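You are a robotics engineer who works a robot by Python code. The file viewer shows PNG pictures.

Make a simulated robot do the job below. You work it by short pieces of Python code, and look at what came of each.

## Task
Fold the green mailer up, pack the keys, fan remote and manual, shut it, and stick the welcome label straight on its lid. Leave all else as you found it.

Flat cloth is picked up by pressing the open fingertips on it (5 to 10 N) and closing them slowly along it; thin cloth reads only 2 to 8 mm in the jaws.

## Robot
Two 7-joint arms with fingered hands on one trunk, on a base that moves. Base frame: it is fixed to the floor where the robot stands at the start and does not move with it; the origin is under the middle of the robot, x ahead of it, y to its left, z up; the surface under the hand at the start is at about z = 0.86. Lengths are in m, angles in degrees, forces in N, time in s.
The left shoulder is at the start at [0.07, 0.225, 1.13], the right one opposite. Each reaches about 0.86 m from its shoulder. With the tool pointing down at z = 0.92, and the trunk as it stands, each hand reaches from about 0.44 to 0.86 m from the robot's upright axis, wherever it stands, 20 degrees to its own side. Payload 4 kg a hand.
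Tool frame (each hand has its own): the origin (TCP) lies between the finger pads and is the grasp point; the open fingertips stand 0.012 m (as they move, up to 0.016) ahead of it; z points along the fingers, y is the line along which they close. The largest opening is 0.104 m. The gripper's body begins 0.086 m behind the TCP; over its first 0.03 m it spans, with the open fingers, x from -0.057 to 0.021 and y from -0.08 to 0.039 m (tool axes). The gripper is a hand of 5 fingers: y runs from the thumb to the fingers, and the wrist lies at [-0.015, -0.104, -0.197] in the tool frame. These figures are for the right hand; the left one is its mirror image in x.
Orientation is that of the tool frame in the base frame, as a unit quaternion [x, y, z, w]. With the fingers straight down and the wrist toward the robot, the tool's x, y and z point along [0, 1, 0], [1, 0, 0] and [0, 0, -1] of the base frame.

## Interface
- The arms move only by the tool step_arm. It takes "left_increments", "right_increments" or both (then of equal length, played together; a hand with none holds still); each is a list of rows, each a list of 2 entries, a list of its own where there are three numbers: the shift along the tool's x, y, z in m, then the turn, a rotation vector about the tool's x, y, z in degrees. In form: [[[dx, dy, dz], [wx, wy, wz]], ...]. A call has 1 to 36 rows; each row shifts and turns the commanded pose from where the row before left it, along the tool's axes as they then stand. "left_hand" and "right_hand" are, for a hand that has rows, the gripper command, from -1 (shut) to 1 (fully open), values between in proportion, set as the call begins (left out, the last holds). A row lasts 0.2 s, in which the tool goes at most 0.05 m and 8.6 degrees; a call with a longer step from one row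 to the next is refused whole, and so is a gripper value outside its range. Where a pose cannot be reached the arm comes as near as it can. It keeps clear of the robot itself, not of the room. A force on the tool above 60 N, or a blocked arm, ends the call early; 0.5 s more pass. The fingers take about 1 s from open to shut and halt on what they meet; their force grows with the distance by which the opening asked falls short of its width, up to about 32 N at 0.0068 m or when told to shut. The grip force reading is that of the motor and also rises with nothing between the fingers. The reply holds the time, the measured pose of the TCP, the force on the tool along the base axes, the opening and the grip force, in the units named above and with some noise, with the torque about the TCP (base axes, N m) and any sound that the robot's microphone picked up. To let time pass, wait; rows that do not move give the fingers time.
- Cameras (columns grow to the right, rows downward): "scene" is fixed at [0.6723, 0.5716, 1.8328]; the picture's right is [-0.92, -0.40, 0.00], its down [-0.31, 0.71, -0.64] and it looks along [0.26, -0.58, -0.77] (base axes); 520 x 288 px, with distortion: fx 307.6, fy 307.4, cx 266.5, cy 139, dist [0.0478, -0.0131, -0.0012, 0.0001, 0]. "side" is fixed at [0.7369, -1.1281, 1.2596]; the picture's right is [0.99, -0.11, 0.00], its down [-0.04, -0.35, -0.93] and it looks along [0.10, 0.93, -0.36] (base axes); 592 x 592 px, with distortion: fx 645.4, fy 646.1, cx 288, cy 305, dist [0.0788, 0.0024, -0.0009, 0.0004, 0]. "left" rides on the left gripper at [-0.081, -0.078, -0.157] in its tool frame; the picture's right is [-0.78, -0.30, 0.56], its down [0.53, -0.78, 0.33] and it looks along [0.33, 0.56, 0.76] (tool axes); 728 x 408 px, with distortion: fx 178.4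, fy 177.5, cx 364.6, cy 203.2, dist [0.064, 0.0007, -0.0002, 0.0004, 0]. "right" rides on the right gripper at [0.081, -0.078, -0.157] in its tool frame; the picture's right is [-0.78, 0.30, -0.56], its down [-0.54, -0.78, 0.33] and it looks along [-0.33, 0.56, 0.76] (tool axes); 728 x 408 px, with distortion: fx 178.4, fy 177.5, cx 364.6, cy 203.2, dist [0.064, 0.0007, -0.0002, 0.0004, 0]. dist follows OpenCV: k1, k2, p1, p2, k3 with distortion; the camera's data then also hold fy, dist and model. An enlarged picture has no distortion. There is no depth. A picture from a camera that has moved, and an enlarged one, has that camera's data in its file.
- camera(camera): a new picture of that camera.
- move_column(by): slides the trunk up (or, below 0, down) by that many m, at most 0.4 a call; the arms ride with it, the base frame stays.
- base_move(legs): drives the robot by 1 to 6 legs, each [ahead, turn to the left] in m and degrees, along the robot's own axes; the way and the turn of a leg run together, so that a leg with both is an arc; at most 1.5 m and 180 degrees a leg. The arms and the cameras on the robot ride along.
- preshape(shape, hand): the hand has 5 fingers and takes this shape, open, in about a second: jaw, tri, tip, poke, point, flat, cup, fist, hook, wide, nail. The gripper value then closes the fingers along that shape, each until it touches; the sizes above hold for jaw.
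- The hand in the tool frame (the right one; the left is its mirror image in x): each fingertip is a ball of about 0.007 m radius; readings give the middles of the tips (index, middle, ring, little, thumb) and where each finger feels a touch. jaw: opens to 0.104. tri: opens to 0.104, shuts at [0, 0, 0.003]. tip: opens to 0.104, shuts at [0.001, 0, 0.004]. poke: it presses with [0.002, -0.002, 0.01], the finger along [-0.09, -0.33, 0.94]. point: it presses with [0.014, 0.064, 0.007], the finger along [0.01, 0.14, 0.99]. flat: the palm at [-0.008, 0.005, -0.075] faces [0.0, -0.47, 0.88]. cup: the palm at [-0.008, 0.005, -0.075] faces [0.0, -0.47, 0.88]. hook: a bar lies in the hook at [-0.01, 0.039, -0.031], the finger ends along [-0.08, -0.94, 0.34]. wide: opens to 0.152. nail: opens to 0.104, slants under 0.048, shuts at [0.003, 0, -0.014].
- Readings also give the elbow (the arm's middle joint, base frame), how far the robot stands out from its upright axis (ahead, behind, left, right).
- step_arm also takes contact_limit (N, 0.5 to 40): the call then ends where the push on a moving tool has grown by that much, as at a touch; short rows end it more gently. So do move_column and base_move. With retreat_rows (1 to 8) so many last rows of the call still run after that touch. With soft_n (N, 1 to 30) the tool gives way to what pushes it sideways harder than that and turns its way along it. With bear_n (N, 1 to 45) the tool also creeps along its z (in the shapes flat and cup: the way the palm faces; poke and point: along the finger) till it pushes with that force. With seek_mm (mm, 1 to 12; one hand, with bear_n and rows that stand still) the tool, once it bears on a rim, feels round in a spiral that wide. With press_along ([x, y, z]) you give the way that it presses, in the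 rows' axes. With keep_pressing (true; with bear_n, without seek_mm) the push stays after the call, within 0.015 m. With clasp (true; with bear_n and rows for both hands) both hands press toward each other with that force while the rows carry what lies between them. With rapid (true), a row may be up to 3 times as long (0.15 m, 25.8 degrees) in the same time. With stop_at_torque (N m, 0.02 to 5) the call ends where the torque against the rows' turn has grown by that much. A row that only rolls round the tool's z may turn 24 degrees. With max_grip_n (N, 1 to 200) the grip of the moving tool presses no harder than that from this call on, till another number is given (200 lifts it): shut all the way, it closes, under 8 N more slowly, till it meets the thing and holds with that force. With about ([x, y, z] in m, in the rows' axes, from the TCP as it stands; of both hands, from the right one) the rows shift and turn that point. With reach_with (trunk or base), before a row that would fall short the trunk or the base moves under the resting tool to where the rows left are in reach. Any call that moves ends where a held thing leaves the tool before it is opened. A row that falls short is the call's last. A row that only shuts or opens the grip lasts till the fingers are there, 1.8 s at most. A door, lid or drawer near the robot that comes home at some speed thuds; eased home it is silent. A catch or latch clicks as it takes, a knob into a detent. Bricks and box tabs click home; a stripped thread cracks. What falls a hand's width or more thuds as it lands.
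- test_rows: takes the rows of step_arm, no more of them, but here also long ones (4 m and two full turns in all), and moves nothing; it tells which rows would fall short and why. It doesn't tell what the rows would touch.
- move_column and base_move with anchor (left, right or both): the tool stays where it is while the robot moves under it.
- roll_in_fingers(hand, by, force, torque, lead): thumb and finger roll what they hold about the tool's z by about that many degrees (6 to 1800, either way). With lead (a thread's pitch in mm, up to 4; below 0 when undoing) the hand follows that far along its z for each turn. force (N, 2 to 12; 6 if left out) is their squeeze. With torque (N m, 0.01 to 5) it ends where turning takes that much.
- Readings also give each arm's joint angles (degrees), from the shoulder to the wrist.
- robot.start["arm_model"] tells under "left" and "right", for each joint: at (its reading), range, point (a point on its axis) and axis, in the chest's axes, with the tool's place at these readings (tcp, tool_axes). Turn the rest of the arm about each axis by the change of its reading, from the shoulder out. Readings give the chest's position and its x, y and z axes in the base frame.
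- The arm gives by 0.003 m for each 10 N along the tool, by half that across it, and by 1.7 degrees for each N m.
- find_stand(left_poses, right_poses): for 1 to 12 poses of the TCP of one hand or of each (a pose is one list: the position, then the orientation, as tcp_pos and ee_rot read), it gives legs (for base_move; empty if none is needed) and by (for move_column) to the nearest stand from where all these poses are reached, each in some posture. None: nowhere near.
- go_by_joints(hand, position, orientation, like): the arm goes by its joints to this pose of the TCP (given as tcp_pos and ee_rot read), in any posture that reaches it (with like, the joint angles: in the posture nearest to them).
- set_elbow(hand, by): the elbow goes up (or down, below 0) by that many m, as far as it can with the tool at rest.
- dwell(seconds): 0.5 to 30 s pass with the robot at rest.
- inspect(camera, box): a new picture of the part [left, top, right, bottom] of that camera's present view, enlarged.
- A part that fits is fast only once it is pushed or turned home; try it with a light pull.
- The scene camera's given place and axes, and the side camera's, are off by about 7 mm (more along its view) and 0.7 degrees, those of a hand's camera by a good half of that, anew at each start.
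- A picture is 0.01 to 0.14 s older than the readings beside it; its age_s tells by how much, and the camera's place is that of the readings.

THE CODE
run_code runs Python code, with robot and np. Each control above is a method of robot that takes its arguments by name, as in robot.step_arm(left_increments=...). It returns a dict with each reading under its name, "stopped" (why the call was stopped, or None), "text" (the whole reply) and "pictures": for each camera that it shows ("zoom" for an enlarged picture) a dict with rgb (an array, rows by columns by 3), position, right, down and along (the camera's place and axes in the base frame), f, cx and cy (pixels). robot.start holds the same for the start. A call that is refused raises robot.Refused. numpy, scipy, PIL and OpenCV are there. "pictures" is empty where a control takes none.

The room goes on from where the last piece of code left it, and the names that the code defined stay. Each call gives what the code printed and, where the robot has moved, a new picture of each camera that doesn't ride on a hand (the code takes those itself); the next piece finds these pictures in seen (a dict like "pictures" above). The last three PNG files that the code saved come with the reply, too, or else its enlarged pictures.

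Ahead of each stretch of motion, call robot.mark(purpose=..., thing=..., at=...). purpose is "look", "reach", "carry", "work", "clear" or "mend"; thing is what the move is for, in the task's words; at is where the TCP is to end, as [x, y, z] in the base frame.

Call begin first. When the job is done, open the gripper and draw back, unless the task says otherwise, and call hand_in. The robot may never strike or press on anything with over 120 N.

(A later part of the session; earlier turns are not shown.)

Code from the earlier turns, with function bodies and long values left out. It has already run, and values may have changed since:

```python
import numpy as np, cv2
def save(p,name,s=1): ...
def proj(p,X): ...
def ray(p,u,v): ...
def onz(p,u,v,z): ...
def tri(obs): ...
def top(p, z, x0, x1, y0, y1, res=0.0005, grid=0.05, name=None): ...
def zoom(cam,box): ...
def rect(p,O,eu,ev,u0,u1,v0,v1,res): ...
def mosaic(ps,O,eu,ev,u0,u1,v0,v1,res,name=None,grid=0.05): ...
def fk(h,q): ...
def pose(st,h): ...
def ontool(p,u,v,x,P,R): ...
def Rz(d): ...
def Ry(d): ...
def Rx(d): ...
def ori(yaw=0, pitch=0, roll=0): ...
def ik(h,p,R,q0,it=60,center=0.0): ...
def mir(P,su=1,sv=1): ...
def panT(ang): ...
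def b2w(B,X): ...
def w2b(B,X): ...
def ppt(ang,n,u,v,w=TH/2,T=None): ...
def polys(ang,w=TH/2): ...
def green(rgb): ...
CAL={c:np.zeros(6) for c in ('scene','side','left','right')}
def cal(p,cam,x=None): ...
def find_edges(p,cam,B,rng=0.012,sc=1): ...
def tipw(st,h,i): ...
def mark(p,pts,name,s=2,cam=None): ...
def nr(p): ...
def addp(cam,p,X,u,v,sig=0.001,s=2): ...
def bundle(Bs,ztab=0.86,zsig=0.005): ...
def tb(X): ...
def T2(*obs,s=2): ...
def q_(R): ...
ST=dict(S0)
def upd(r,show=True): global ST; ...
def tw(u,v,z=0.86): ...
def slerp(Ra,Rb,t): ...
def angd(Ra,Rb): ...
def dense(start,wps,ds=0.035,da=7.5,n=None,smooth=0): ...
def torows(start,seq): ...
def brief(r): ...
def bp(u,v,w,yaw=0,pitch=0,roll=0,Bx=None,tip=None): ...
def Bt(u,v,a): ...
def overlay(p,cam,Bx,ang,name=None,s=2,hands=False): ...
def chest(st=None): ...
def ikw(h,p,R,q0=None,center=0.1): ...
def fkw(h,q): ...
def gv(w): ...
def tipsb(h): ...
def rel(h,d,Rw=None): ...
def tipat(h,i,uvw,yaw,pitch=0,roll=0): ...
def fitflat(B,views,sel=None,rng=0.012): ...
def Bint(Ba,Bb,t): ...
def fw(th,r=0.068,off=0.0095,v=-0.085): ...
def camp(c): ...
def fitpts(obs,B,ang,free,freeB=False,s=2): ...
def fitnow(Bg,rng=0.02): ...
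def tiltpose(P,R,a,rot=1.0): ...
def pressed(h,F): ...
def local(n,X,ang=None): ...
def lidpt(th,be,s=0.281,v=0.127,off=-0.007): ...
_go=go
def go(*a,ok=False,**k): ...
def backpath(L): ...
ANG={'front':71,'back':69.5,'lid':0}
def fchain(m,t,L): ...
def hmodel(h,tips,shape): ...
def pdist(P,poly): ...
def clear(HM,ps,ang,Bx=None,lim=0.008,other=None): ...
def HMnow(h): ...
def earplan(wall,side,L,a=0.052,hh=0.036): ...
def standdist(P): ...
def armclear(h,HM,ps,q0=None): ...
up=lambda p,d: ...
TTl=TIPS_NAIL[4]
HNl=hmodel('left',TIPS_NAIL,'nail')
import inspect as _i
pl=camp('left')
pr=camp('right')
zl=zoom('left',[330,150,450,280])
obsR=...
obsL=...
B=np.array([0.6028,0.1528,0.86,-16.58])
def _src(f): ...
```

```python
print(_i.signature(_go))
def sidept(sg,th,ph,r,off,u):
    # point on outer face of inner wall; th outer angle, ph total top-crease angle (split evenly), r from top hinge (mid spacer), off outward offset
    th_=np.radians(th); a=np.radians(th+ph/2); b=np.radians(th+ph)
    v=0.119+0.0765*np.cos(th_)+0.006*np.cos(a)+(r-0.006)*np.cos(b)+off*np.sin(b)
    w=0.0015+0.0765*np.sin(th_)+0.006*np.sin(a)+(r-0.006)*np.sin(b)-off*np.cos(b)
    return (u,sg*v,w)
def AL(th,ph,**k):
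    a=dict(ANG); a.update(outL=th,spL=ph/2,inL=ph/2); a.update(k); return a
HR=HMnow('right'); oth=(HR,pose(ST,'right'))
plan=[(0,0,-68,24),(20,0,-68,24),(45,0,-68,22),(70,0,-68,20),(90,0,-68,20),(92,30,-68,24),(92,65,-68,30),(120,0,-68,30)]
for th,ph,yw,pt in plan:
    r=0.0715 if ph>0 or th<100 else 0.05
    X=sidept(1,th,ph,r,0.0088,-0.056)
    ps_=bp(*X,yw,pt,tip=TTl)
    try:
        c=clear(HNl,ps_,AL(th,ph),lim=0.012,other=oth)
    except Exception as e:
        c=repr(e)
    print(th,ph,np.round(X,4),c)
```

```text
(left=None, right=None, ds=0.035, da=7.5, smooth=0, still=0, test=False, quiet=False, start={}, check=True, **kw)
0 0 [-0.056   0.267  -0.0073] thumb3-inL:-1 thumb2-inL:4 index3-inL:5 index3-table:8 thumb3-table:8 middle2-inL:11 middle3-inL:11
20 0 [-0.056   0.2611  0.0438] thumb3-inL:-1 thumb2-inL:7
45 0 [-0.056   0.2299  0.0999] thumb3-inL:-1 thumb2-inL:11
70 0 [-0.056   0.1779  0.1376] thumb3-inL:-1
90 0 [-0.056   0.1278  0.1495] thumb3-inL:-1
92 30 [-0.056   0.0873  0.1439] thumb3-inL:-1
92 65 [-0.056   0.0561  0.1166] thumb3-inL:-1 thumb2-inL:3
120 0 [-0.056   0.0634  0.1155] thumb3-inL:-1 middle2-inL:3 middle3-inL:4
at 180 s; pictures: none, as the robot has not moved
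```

```python
p1=bp(-0.057,0.296,0.012,-68,24,tip=TTl); p2=bp(-0.057,0.291,-0.009,-68,24,tip=TTl); p3=bp(-0.057,0.2665,-0.009,-68,24,tip=TTl)
robot.mark(purpose='reach',thing='left side wall of the green mailer',at=[float(x) for x in p3[0]])
r=go(left=[p1,p2,p3],ds=0.009,left_hand=gv(0.042))
print(tipsb('left'))
pl=camp('left'); overlay(pl,'left',B,ANG,'ol.png')
zl=zoom('left',[330,170,450,280]); save(zl,'zl.png',1)
```

```text
t=183.1 stopped=None
   right_still pressing with: 16
   right_touch: [[0.014, 0.0671, 0.0048], -, -, -, -]
   left joints allow a turn about the tool's z of: [160.0, -30.0]
   left nail box [-0.0453  0.2374 -0.0119] F [-0.  -0.5 -0.5] w 0.0421 g 0.0 q [ 19  65 -52 102 129 -32 -87]
   right point box [ 0.0019 -0.0732  0.0116] F [-2.7 -5.4 18.2] w 0.0 g 0.0 q [ 38  40 -54 105  67 -66 -26]
[[-0.0389  0.2182  0.0121]
 [-0.0466  0.2619  0.0291]
 [-0.0341  0.2723  0.0362]
 [-0.0246  0.2805  0.042 ]
 [-0.0585  0.2666 -0.0109]]
at 183 s; pictures: scene, side, ol.png, zl.png
```

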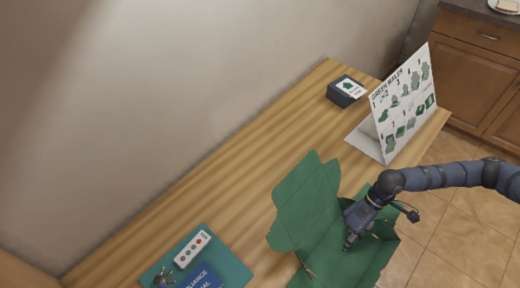

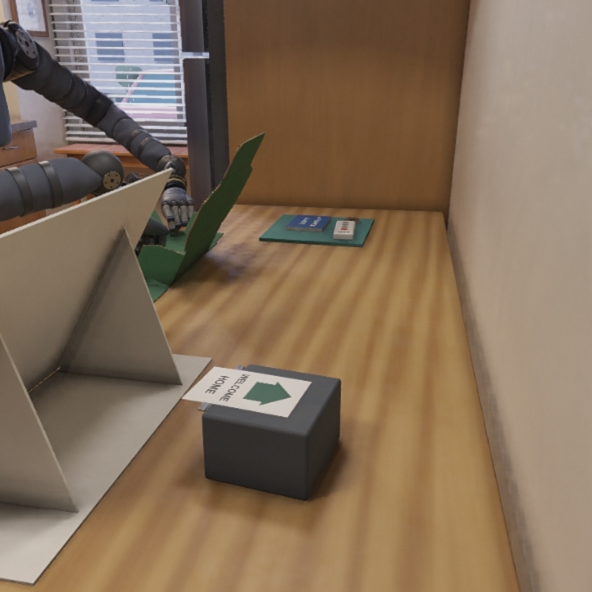

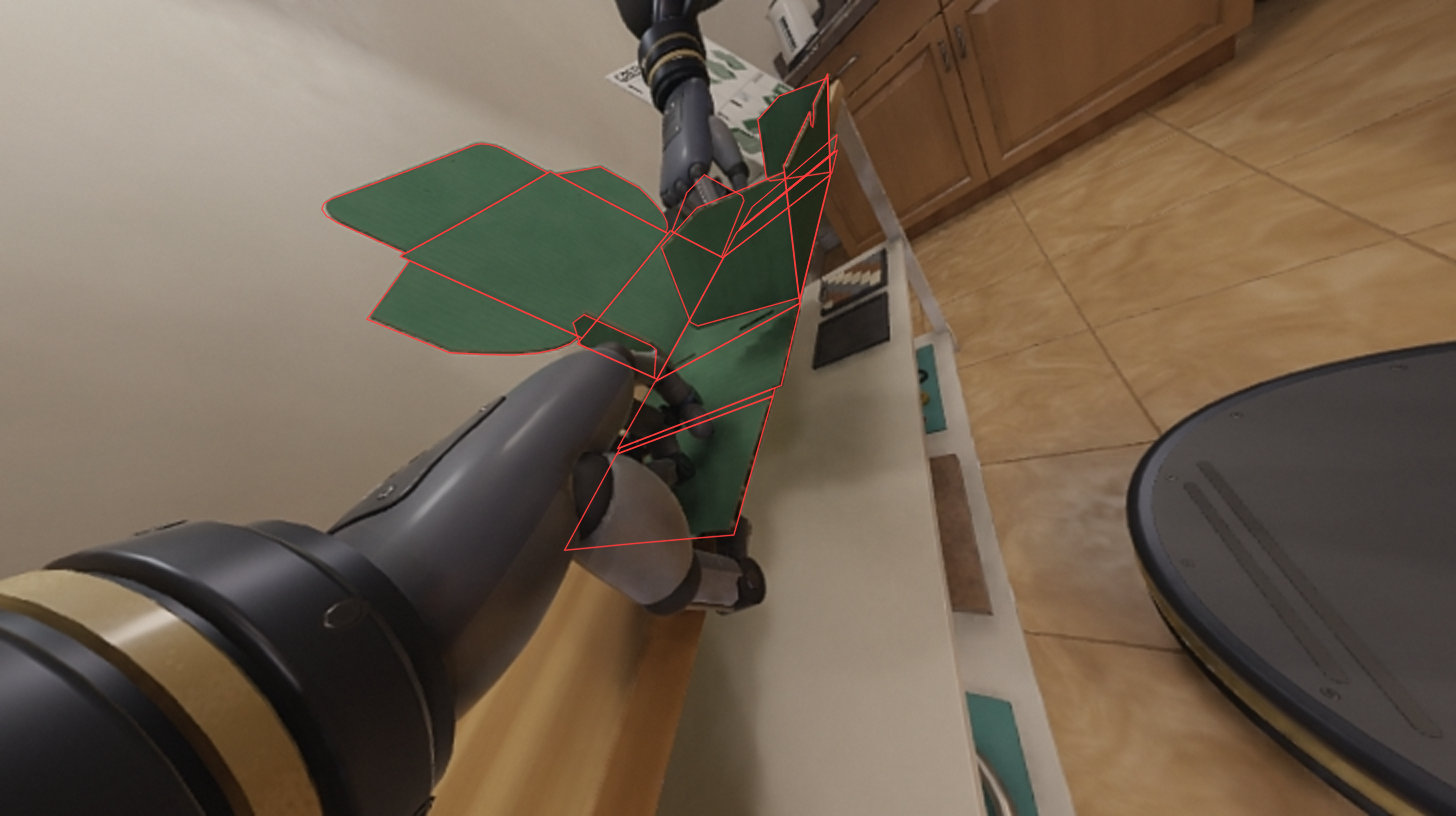

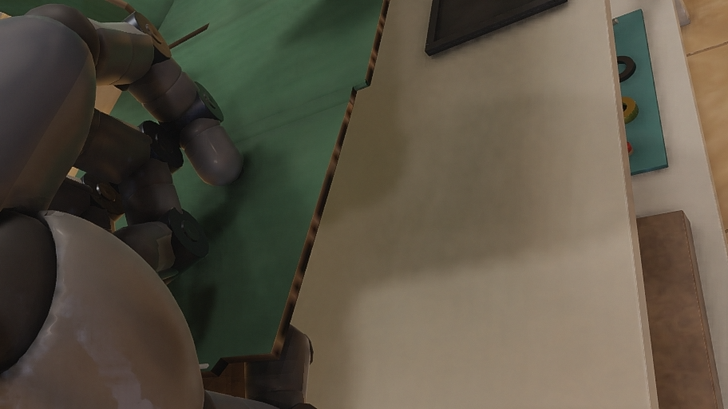

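```python
ways=[]
for th in [4,12,22,34,46,58,70,80,90]:
    X=sidept(1,th,0,0.0705,0.0075,np.interp(th,[0,12,40],[-0.056,-0.053,-0.048]))
    ways.append(bp(*X,-68,np.interp(th,[0,70],[24,20]),tip=TTl))
robot.mark(purpose='work',thing='left side wall of the green mailer',at=[float(x) for x in ways[-1][0]])
r=go(left=ways,ds=0.014,still=2)
print(r['text'][:1500])
pl=camp('left'); overlay(pl,'left',B,AL(90,0,feL=90,beL=90),'ol.png')
pr=camp('right'); overlay(pr,'right',B,AL(90,0,feL=90,beL=90),'or.png')
```

```text
t=188.0 stopped=None
   left_mean force: [0.4, 0.62, -0.13]
   left_touch: [-, -, -, -, [-0.009, -0.0238, -0.0077]]
   right_mean force: [-2.84, -3.44, 16.44]
   right_still pressing with: 16
   right_touch: [[0.0146, 0.0685, 0.0054], -, -, -, -]
   left joints allow a turn about the tool's z of: [190.0, -100.0]
   left nail box [-0.0347  0.0984  0.1471] F [-0.6  0.7  0.6] w 0.0427 g 0.1 q [ 51  57 -64 125  79 -38 -12]
   right point box [ 0.0024 -0.0737  0.0107] F [-2.2 -4.  16.3] w 0.0 g 0.1 q [ 38  40 -54 105  67 -66 -26]
time_s: 188.0
left_tcp_pos: [0.5976, 0.257, 1.0071]
left_ee_rot: [0.984, 0.044, 0.007, 0.174]
left_wrist_force: [-0.4, 0.8, 0.6]
left_mean force: [0.4, 0.62, -0.13]
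left_moment: [0.01, -0.02, -0.05]
left_gripper_width: 0.0427
left_grasp_force: 0.1
left_shape: nail
left_fingertips: [[-0.0012, 0.0282, -0.0138], [0.0083, -0.0047, -0.0468], [0.0239, -0.0063, -0.0552], [0.0358, -0.0077, -0.062], [-0.002, -0.0298, -0.0148]]
left_touch: [-, -, -, -, [-0.009, -0.0238, -0.0077]]
left_joint angles: [50.8, 57.2, -64.5, 125.2, 78.7, -38.1, -11.8]
left_elbow: [0.5122, 0.7216, 1.1378]
right_tcp_pos: [0.5841, 0.0815, 0.8707]
right_ee_rot: [0.27, 0.962, -0.029, -0.01]
right_wrist_force: [-3.3, -3.2, 16.3]
right_mean force: [-2.84, -3.44, 16.44]
right_still pressing with: 16
right_moment: [1.04, -0.36, 0.12]
right_gripper_width: 0.0
right_grasp_force: 0.1
right_shape: point
right_fingertips: [[0.0142, 0.0628, 0.0002], [-0.0098, -0.0071, -0.058], [-0.0245, -0.0102, -0.0626], [-0.0371, -0.0104, -0.0672], [0.0183, 0.0313, -0.0268]]
right_touch: [[0.0146, 0.0685, 0.0054], -, -, -, -]
right_joint angles: [37.5, 40.4, -53.7, 105.3, 67.2, -65.7, -25.8]
right_elbow: [0.2902, -0.1701, 1.05]
left joints allow a turn about the tool's z of: [190.0, -100.0]
trunk travel left (down, up): [-0.748, 0.192]
robot x, y, heading: [0.1673, 0.3019, -15.0]
stands out: [0.526, 0.27, 0.565, 0.506]
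chest position: [0.1668, 0.3033, 1.2543]
chest axes: [[0.9658, -0.2592, 0.0017], [0.2592, 0.9658, 0.0003], [-0.0017, 0.00
at 188 s; pictures: scene, side, ol.png, or.png
```

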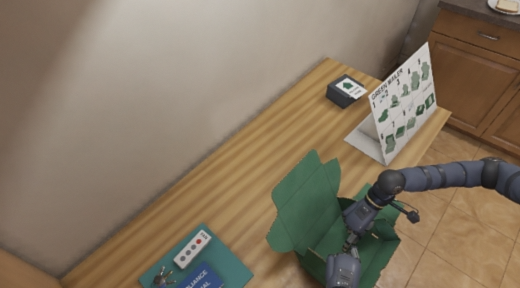

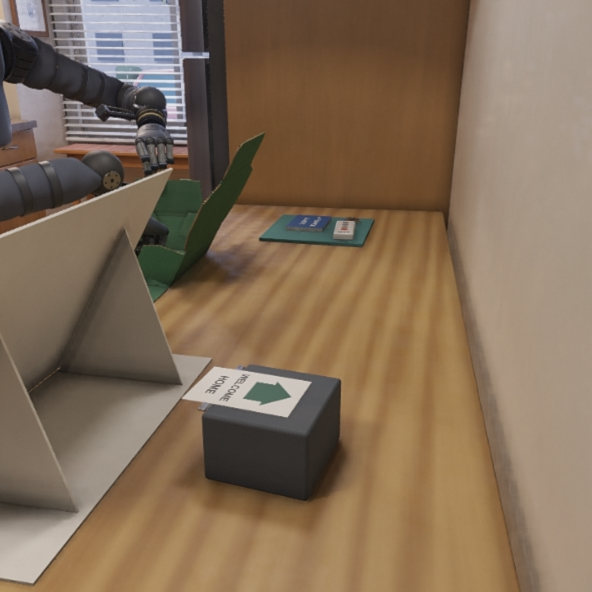

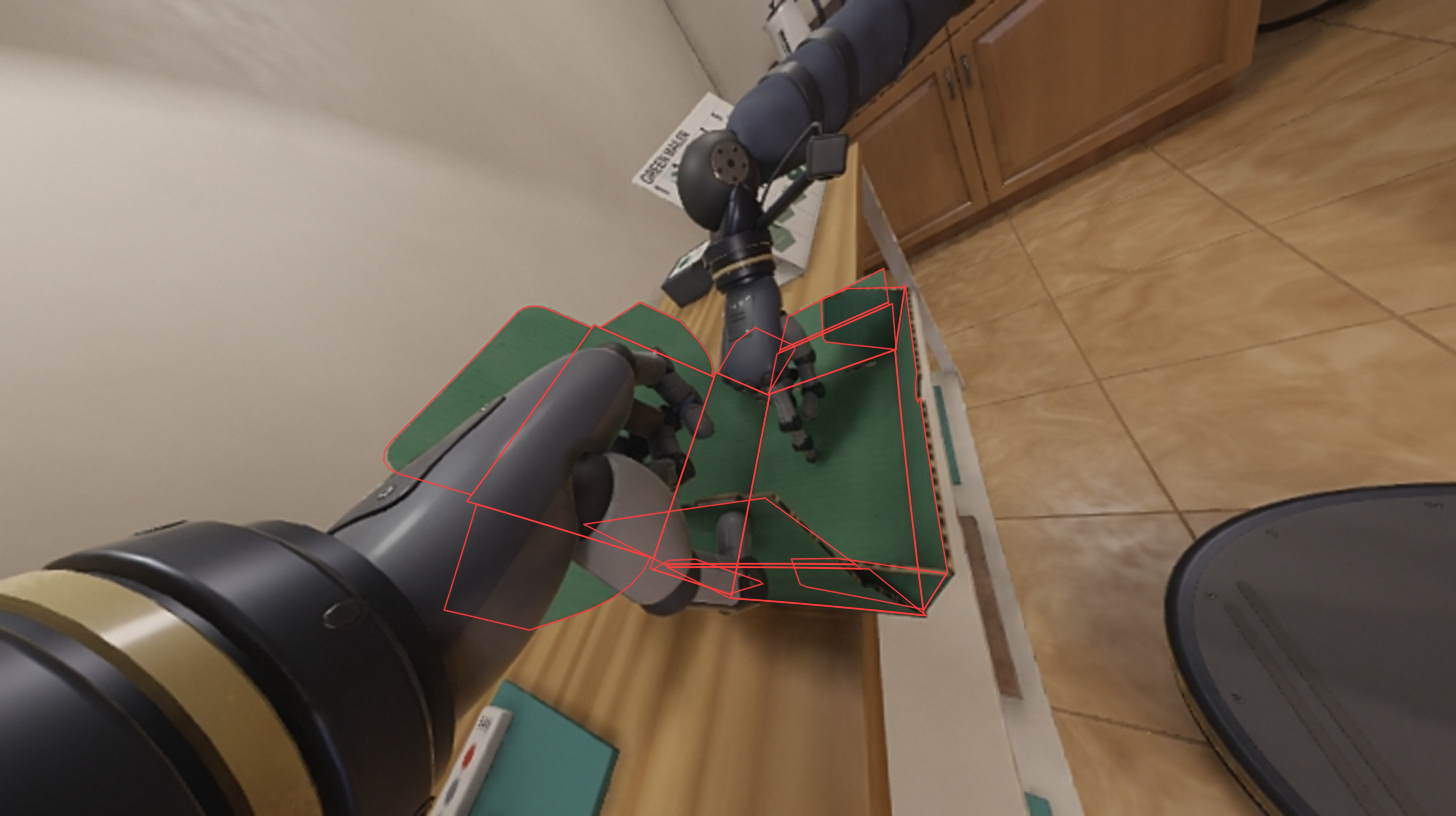

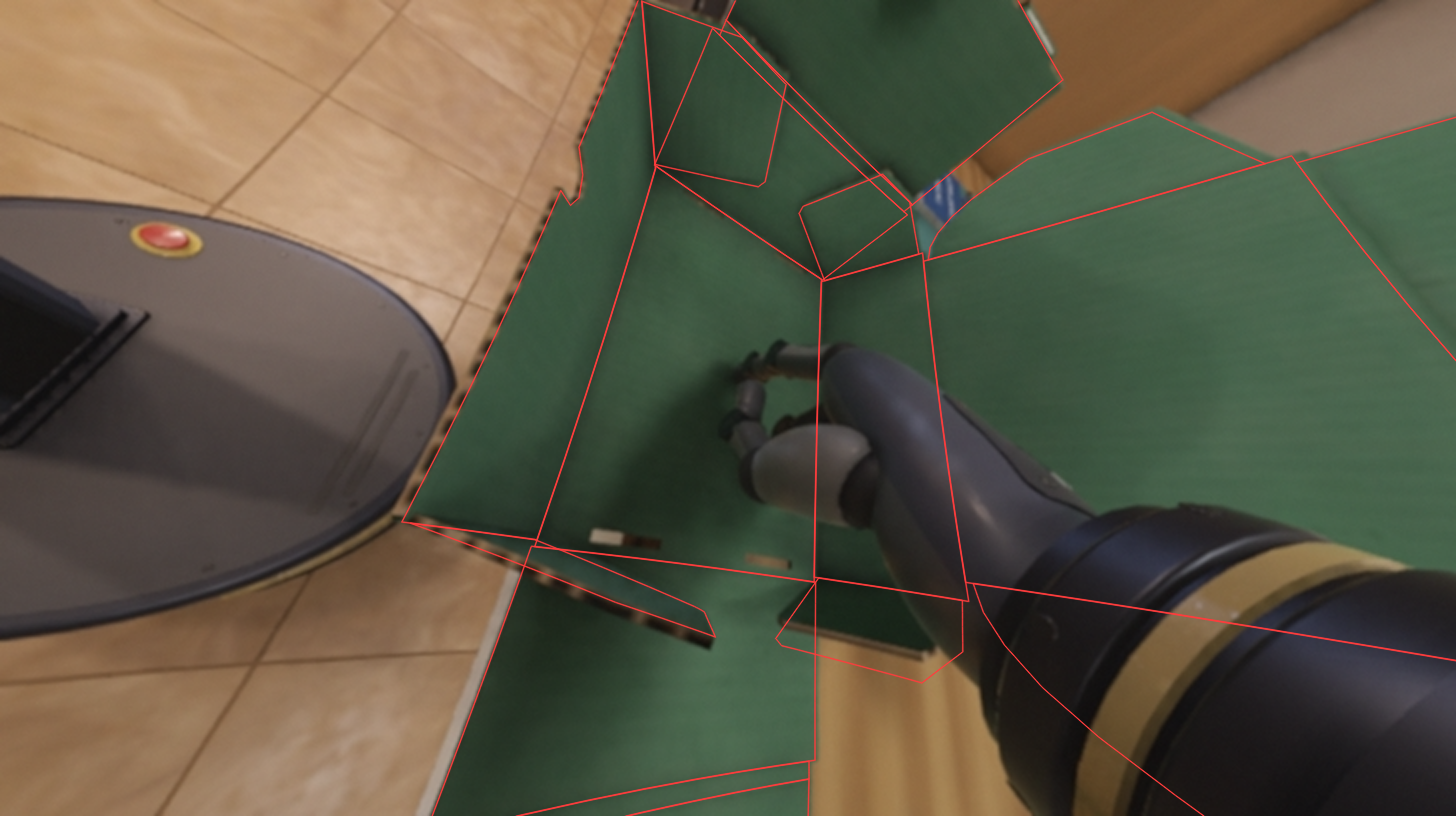

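```python
ways=[]
for ph in [10,22,34,46]:
    X=sidept(1,91,ph,0.069,0.008,-0.046)
    ways.append(bp(*X,-68,np.interp(ph,[0,65],[20,30]),tip=TTl))
robot.mark(purpose='work',thing='left inner wall of the green mailer',at=[float(x) for x in ways[-1][0]])
r=go(left=ways,ds=0.008,still=3,contact_limit=5,ok=True)
pl=camp('left'); overlay(pl,'left',B,AL(91,46,feL=90,beL=90),'ol.png')
pr=camp('right'); overlay(pr,'right',B,AL(91,46,feL=90,beL=90),'or.png')
zs=zoom('side',[110,130,270,290]); save(zs,'zs.png')
```

```text
t=191.0 stopped=None
   left_mean force: [-0.81, 1.69, 2.01]
   left_touch: [-, -, -, -, [-0.0073, -0.0241, -0.0077]]
   right_mean force: [-2.47, -3.11, 16.55]
   right_still pressing with: 16
   right_touch: [[0.0146, 0.0668, 0.0052], -, -, -, -]
   left joints allow a turn about the tool's z of: [200.0, -110.0]
   left nail box [-0.0325  0.0445  0.1316] F [-1.4  1.2  2.4] w 0.042 g 0.0 q [ 45  50 -65 123  67 -32  -6]
   right point box [ 0.0024 -0.0737  0.0109] F [-1.2 -3.8 17.3] w 0.0 g 0.1 q [ 38  40 -54 105  67 -66 -26]
at 191 s; pictures: scene, side, ol.png, or.png, zs.png
```

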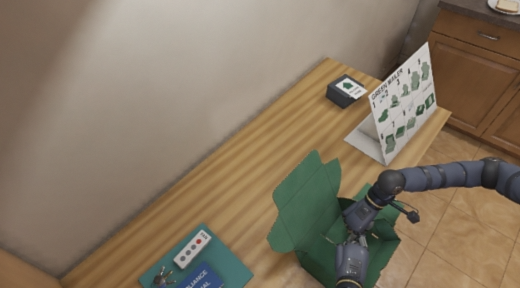

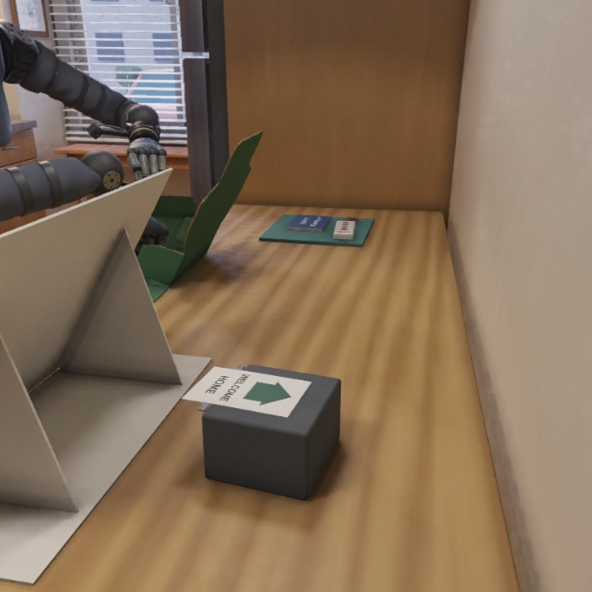

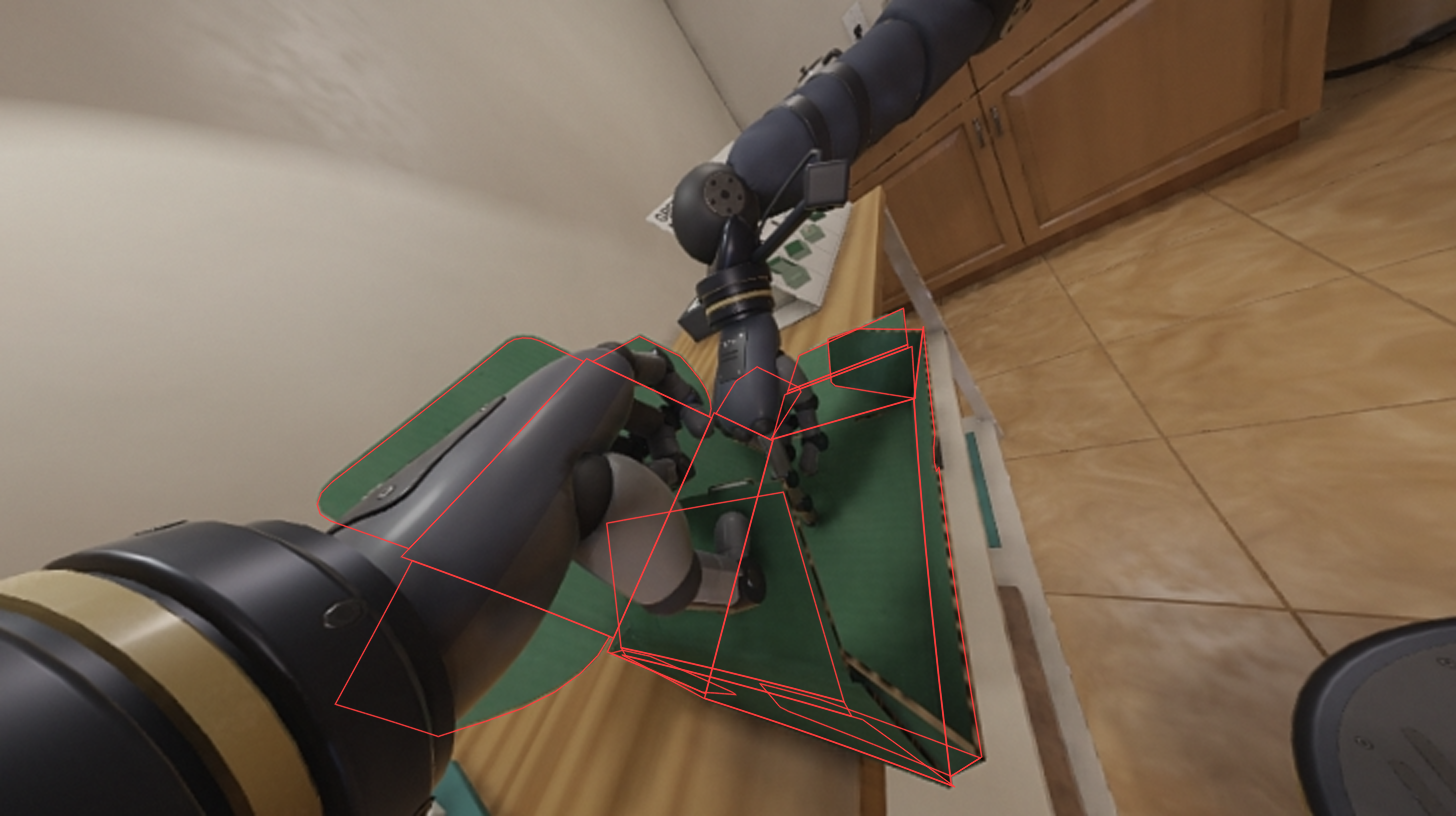

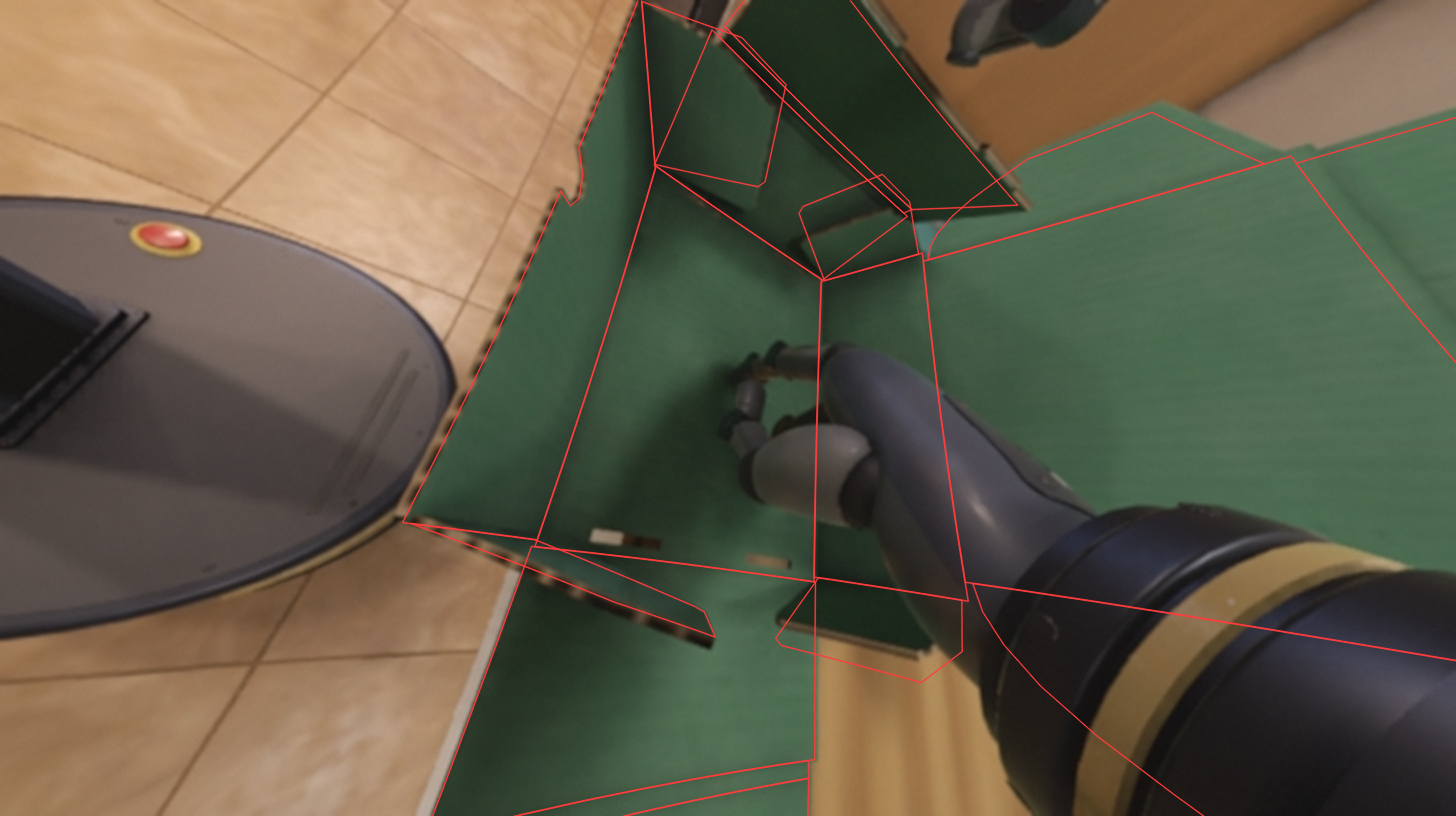

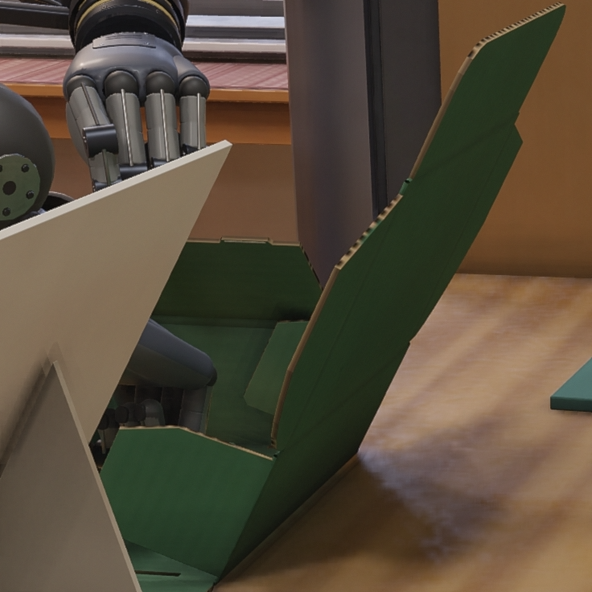

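```python
ob=[('left',pl,(778,473),'inL',-0.0712,0.275,0.0015),('left',pl,(845,652),'outL',-0.078,0.1955,0.0015),
('right',pr,(1028,209),'inL',0.0712,0.275,0.0015),('right',pr,(719,38),'outL',-0.078,0.1955,0.0015)]
a_,B_=fitpts(ob,B,AL(105,10,feL=110,beL=110,inL=0),['outL','spL'])
overlay(pl,'left',B,a_,'ol.png'); overlay(pr,'right',B,a_,'or.png')
z=zoom('left',[380,280,510,400]); save(z,'z.png')
print(tipsb('left'))
```

```text
{'outL': np.float64(100.8), 'spL': np.float64(28.4)} [  0.6028   0.1528   0.86   -16.58  ] res mm [1.1 8.7 1.6 6.7]
[[-0.0265  0.0266  0.1567]
 [-0.0344  0.0713  0.1711]
 [-0.0219  0.082   0.1778]
 [-0.0125  0.0905  0.1832]
 [-0.047   0.0745  0.1312]]
at 191 s; pictures: ol.png, or.png, z.png
```

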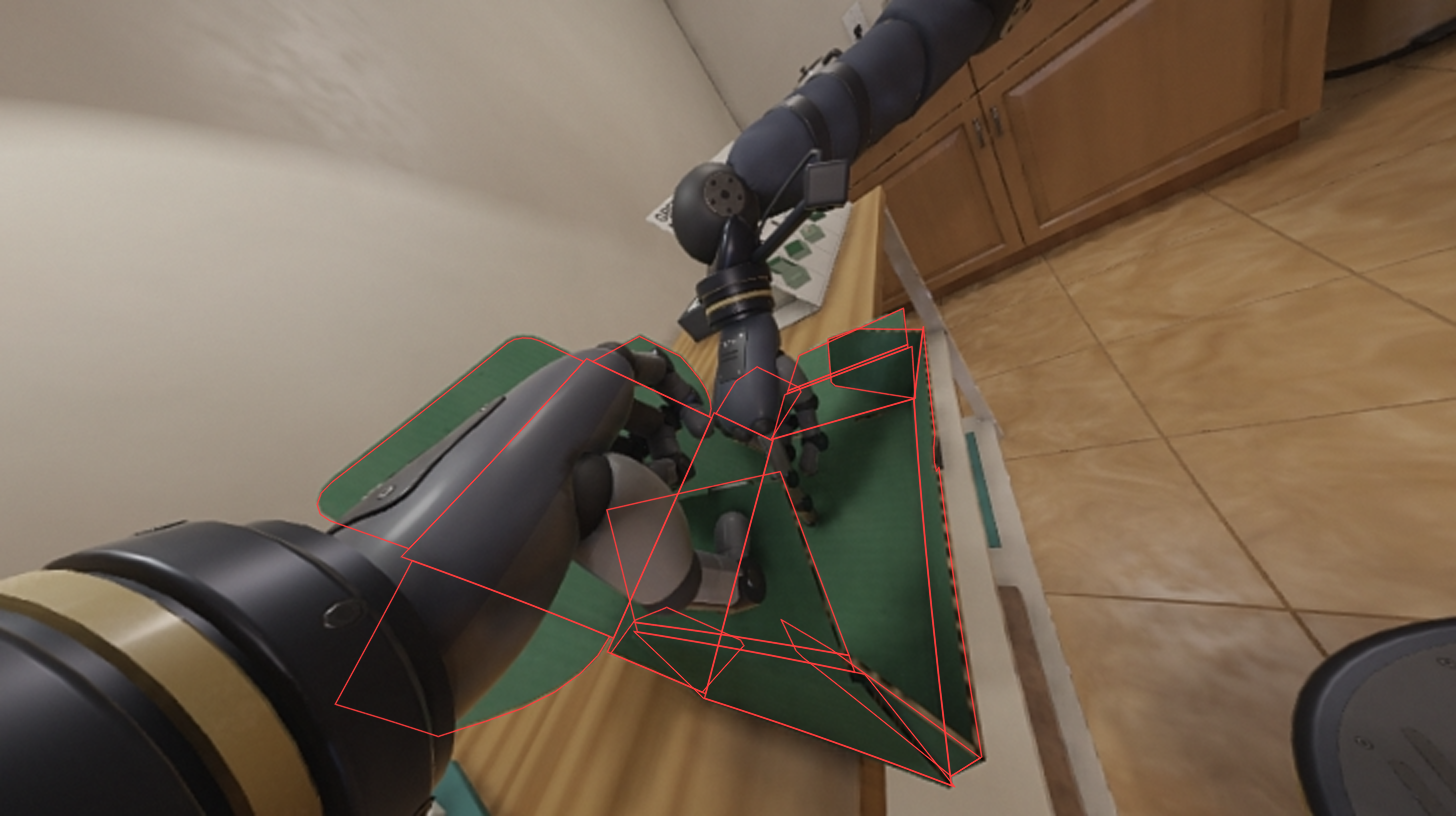

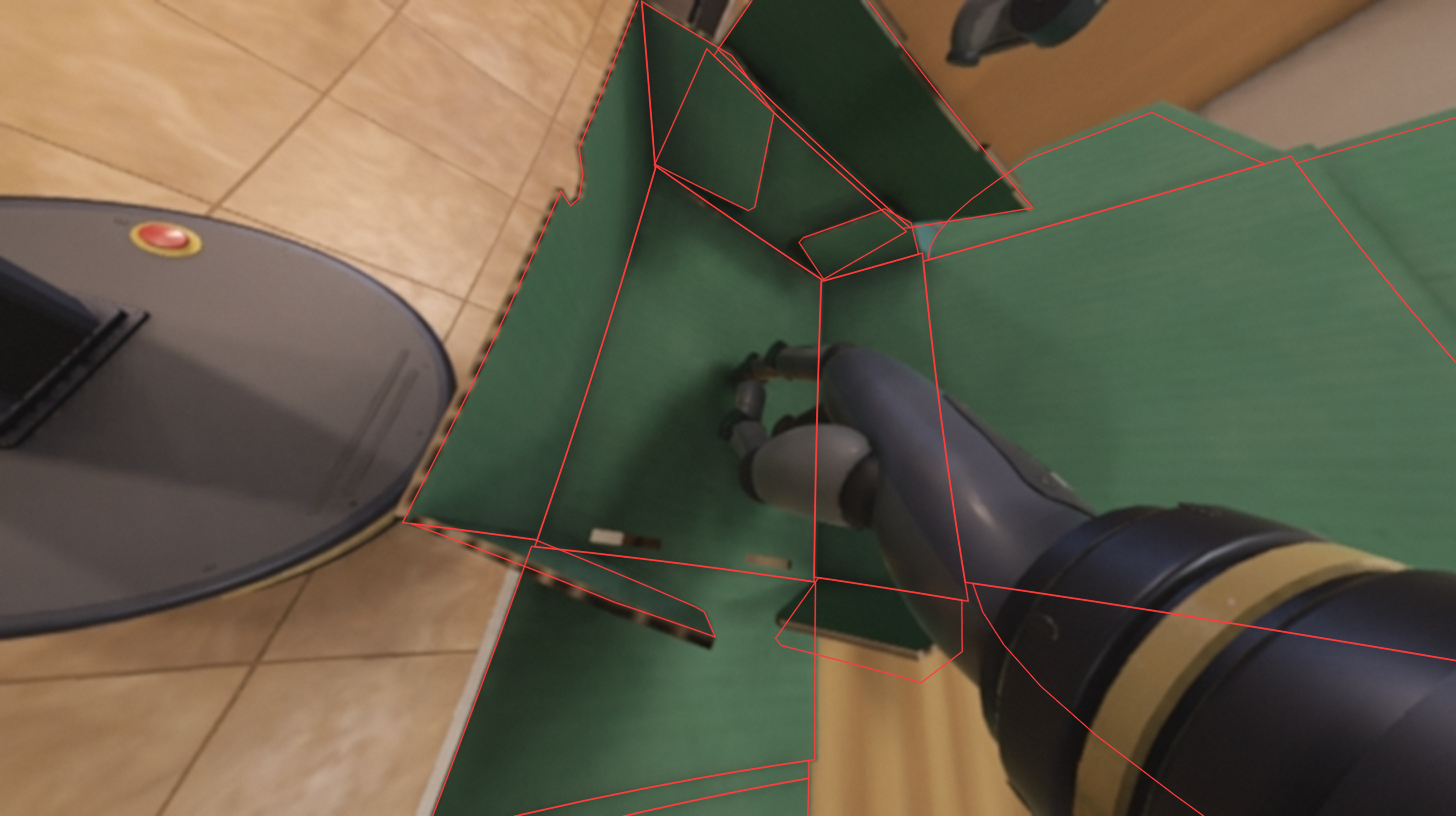

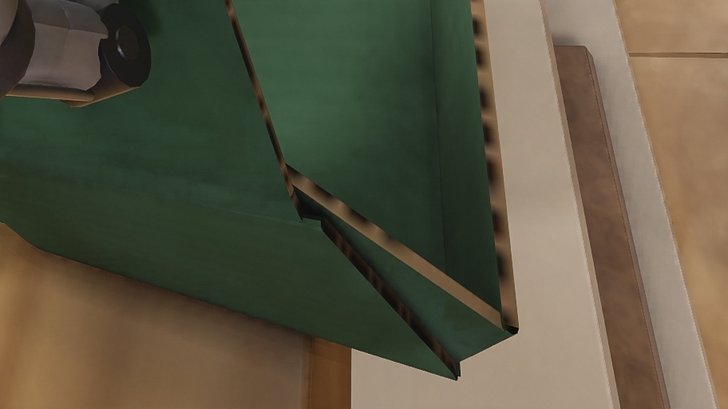

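```python
ways=[]
for th,ph in [(93,22),(80,18),(66,16)]:
    X=sidept(1,th,ph,0.069,0.009,-0.046)
    ways.append(bp(*X,np.interp(th,[66,100],[-74,-68]),np.interp(th,[66,100],[18,26]),tip=TTl))
ways.append(bp(-0.034,0.225,0.150,-82,10,tip=TTl))
hovL=bp(-0.012,0.262,0.172,-90,4)
ways.append(hovL)
robot.mark(purpose='clear',thing='left side wall of the green mailer',at=[float(x) for x in hovL[0]])
r=go(left=ways,ds=0.02,smooth=0)
robot.mark(purpose='reach',thing='left inner wall of the green mailer',at=[float(x) for x in hovL[0]])
r=robot.preshape(shape='jaw',hand='left'); upd(r)
print(ST['left_fingertips'])
pl=camp('left'); overlay(pl,'left',B,AL(57,16,feL=75,beL=75),'ol.png')
pr=camp('right'); overlay(pr,'right',B,AL(57,16,feL=75,beL=75),'or.png')
```

```text
t=194.2 stopped=None
   right_still pressing with: 16
   right_touch: [[0.0147, 0.0684, 0.0047], -, -, -, -]
   left joints allow a turn about the tool's z of: [140.0, -190.0]
   left nail box [-0.0113  0.2602  0.1709] F [ 0.3 -0.1  0.7] w 0.0422 g 0.0 q [ 62  64 -60 105 114 -74 -58]
   right point box [ 0.0024 -0.0735  0.0107] F [-2.3 -2.8 16.8] w 0.0961 g 0.1 q [ 38  40 -54 106  67 -66 -26]
time_s: 195.1
left_tcp_pos: [0.666, 0.4051, 1.0307]
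left_ee_rot: [0.989, -0.145, -0.005, 0.036]
left_wrist_force: [-0.9, -0.4, -0.1]
left_moment: [-0.02, -0.02, 0.0]
left_gripper_width: 0.0958
left_grasp_force: 0.1
left_shape: jaw
left_fingertips: [[-0.0064, 0.0552, 0.0042], [0.011, 0.0528, 0.0051], [0.0283, 0.0528, 0.0016], [0.043, 0.0468, -0.0136], [-0.0011, -0.0587, 0.0017]]
left_joint angles: [61.7, 64.2, -60.0, 104.6, 113.6, -73.5, -57.9]
left_elbow: [0.5099, 0.7457, 1.1881]
right_tcp_pos: [0.5843, 0.0815, 0.8708]
right_ee_rot: [0.27, 0.962, -0.029, -0.01]
right_wrist_force: [-2.2, -2.5, 16.2]
right_still pressing with: 16
right_moment: [1.04, -0.33, 0.06]
right_gripper_width: 0.0001
right_grasp_force: 0.0
right_shape: point
right_fingertips: [[0.0142, 0.0628, 0.0002], [-0.0098, -0.0071, -0.058], [-0.0245, -0.0102, -0.0626], [-0.0371, -0.0104, -0.0672], [0.0183, 0.0313, -0.0268]]
right_touch: [[0.0152, 0.0681, 0.0049], -, -, -, -]
right_joint angles: [37.6, 40.4, -53.6, 105.6, 67.3, -65.9, -25.5]
right_elbow: [0.2872, -0.1711, 1.053]
trunk travel left (down, up): [-0.748, 0.192]
robot x, y, heading: [0.1673, 0.3019, -15.0]
stands out: [0.527, 0.27, 0.59, 0.506]
chest position: [0.1665, 0.3037, 1.2524]
chest axes: [[0.9658, -0.2592, 0.0016], [0.2592, 0.9658, 0.0004], [-0.0017, 0.0001, 1.0]]
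[[-0.0064, 0.0552, 0.0042], [0.011, 0.0528, 0.0051], [0.0283, 0.0528, 0.0016], [0.043, 0.0468, -0.0136], [-0.0011, -0.0587, 0.0017]]
at 195 s; pictures: scene, side, ol.png, or.png
```

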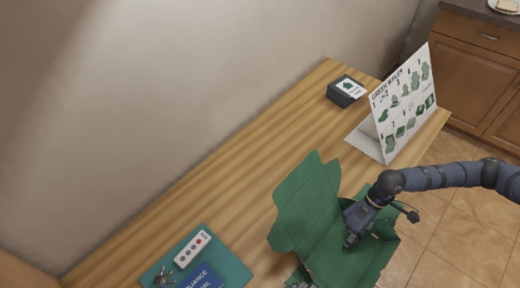

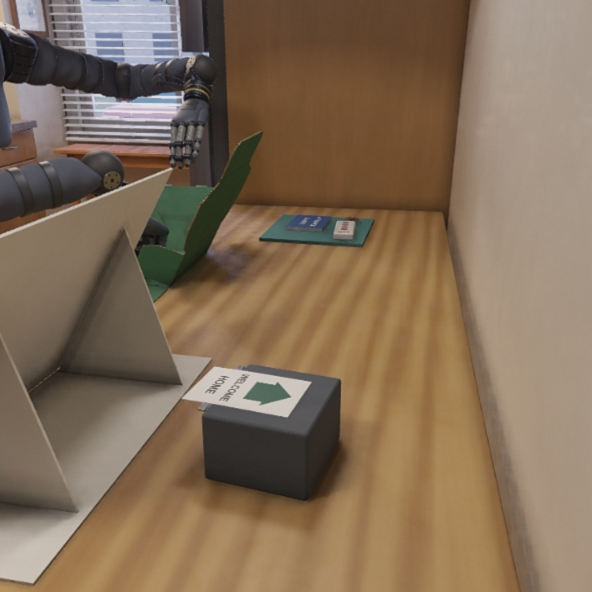

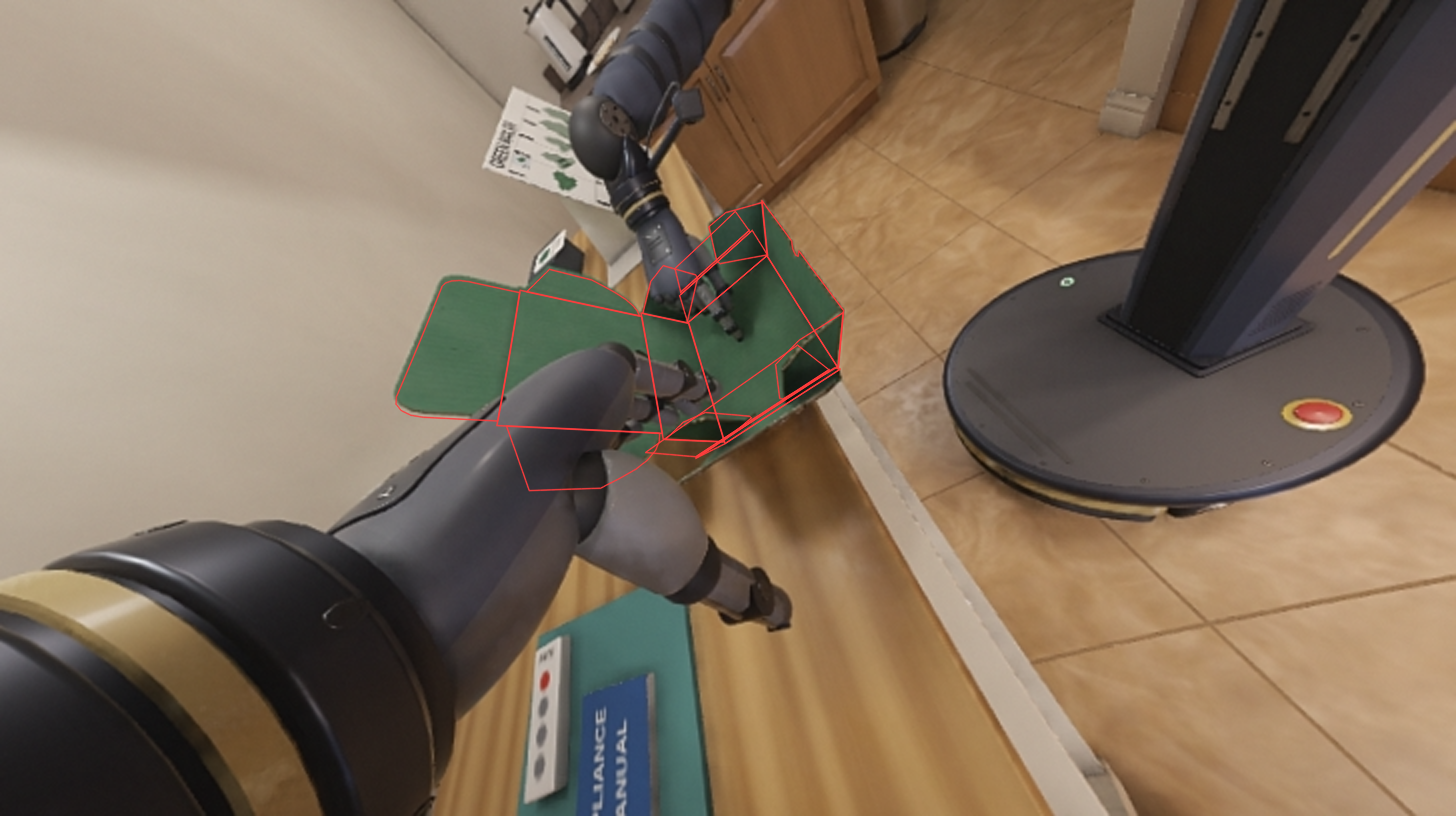

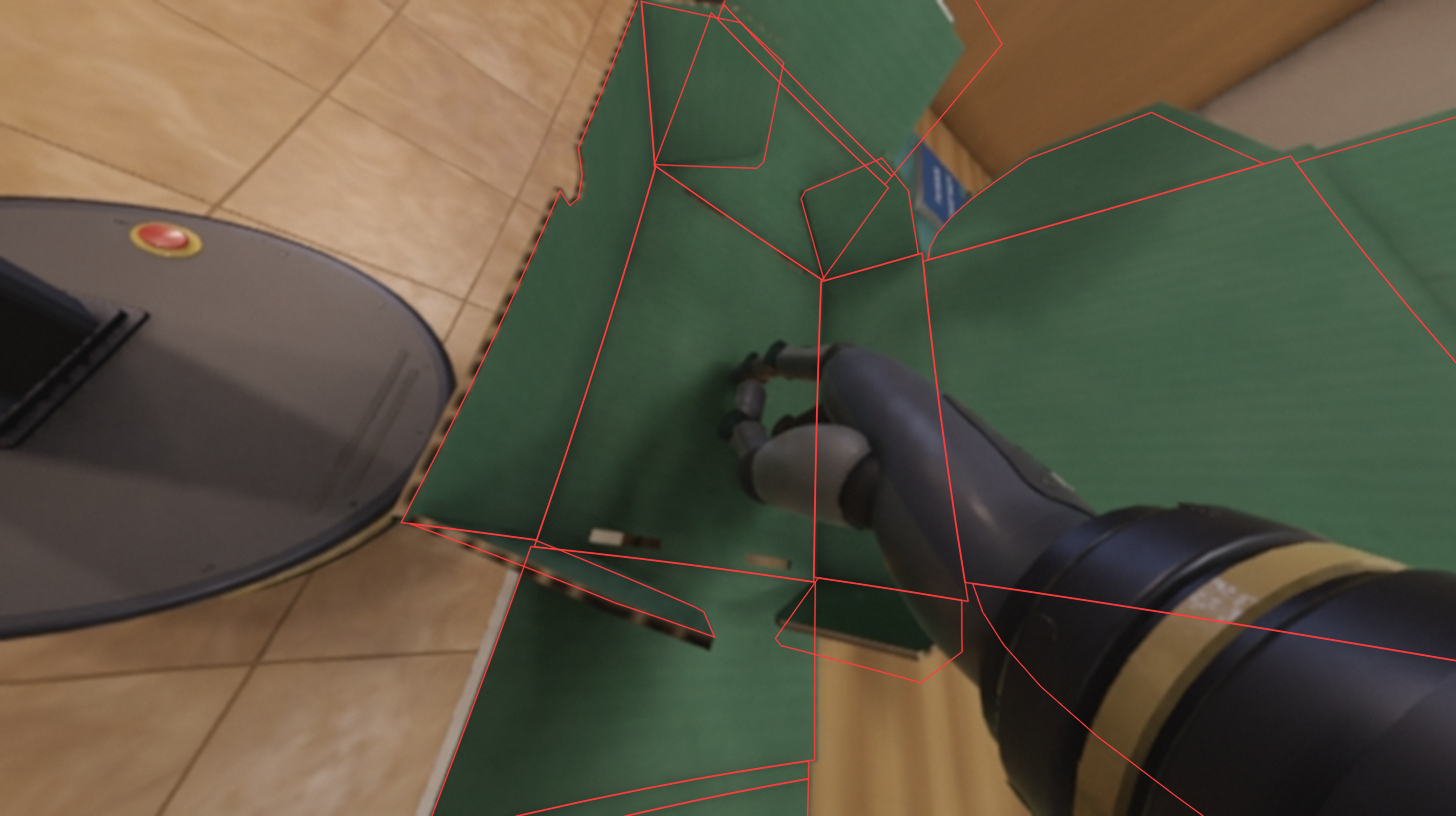

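```python
z1=zoom('left',[320,160,440,260]); save(z1,'z1.png')
z2=zoom('right',[370,270,490,350]); save(z2,'z2.png')
z3=zoom('side',[120,170,240,310]); save(z3,'z3.png')
```

```text
at 195 s; pictures: z1.png, z2.png, z3.png
```

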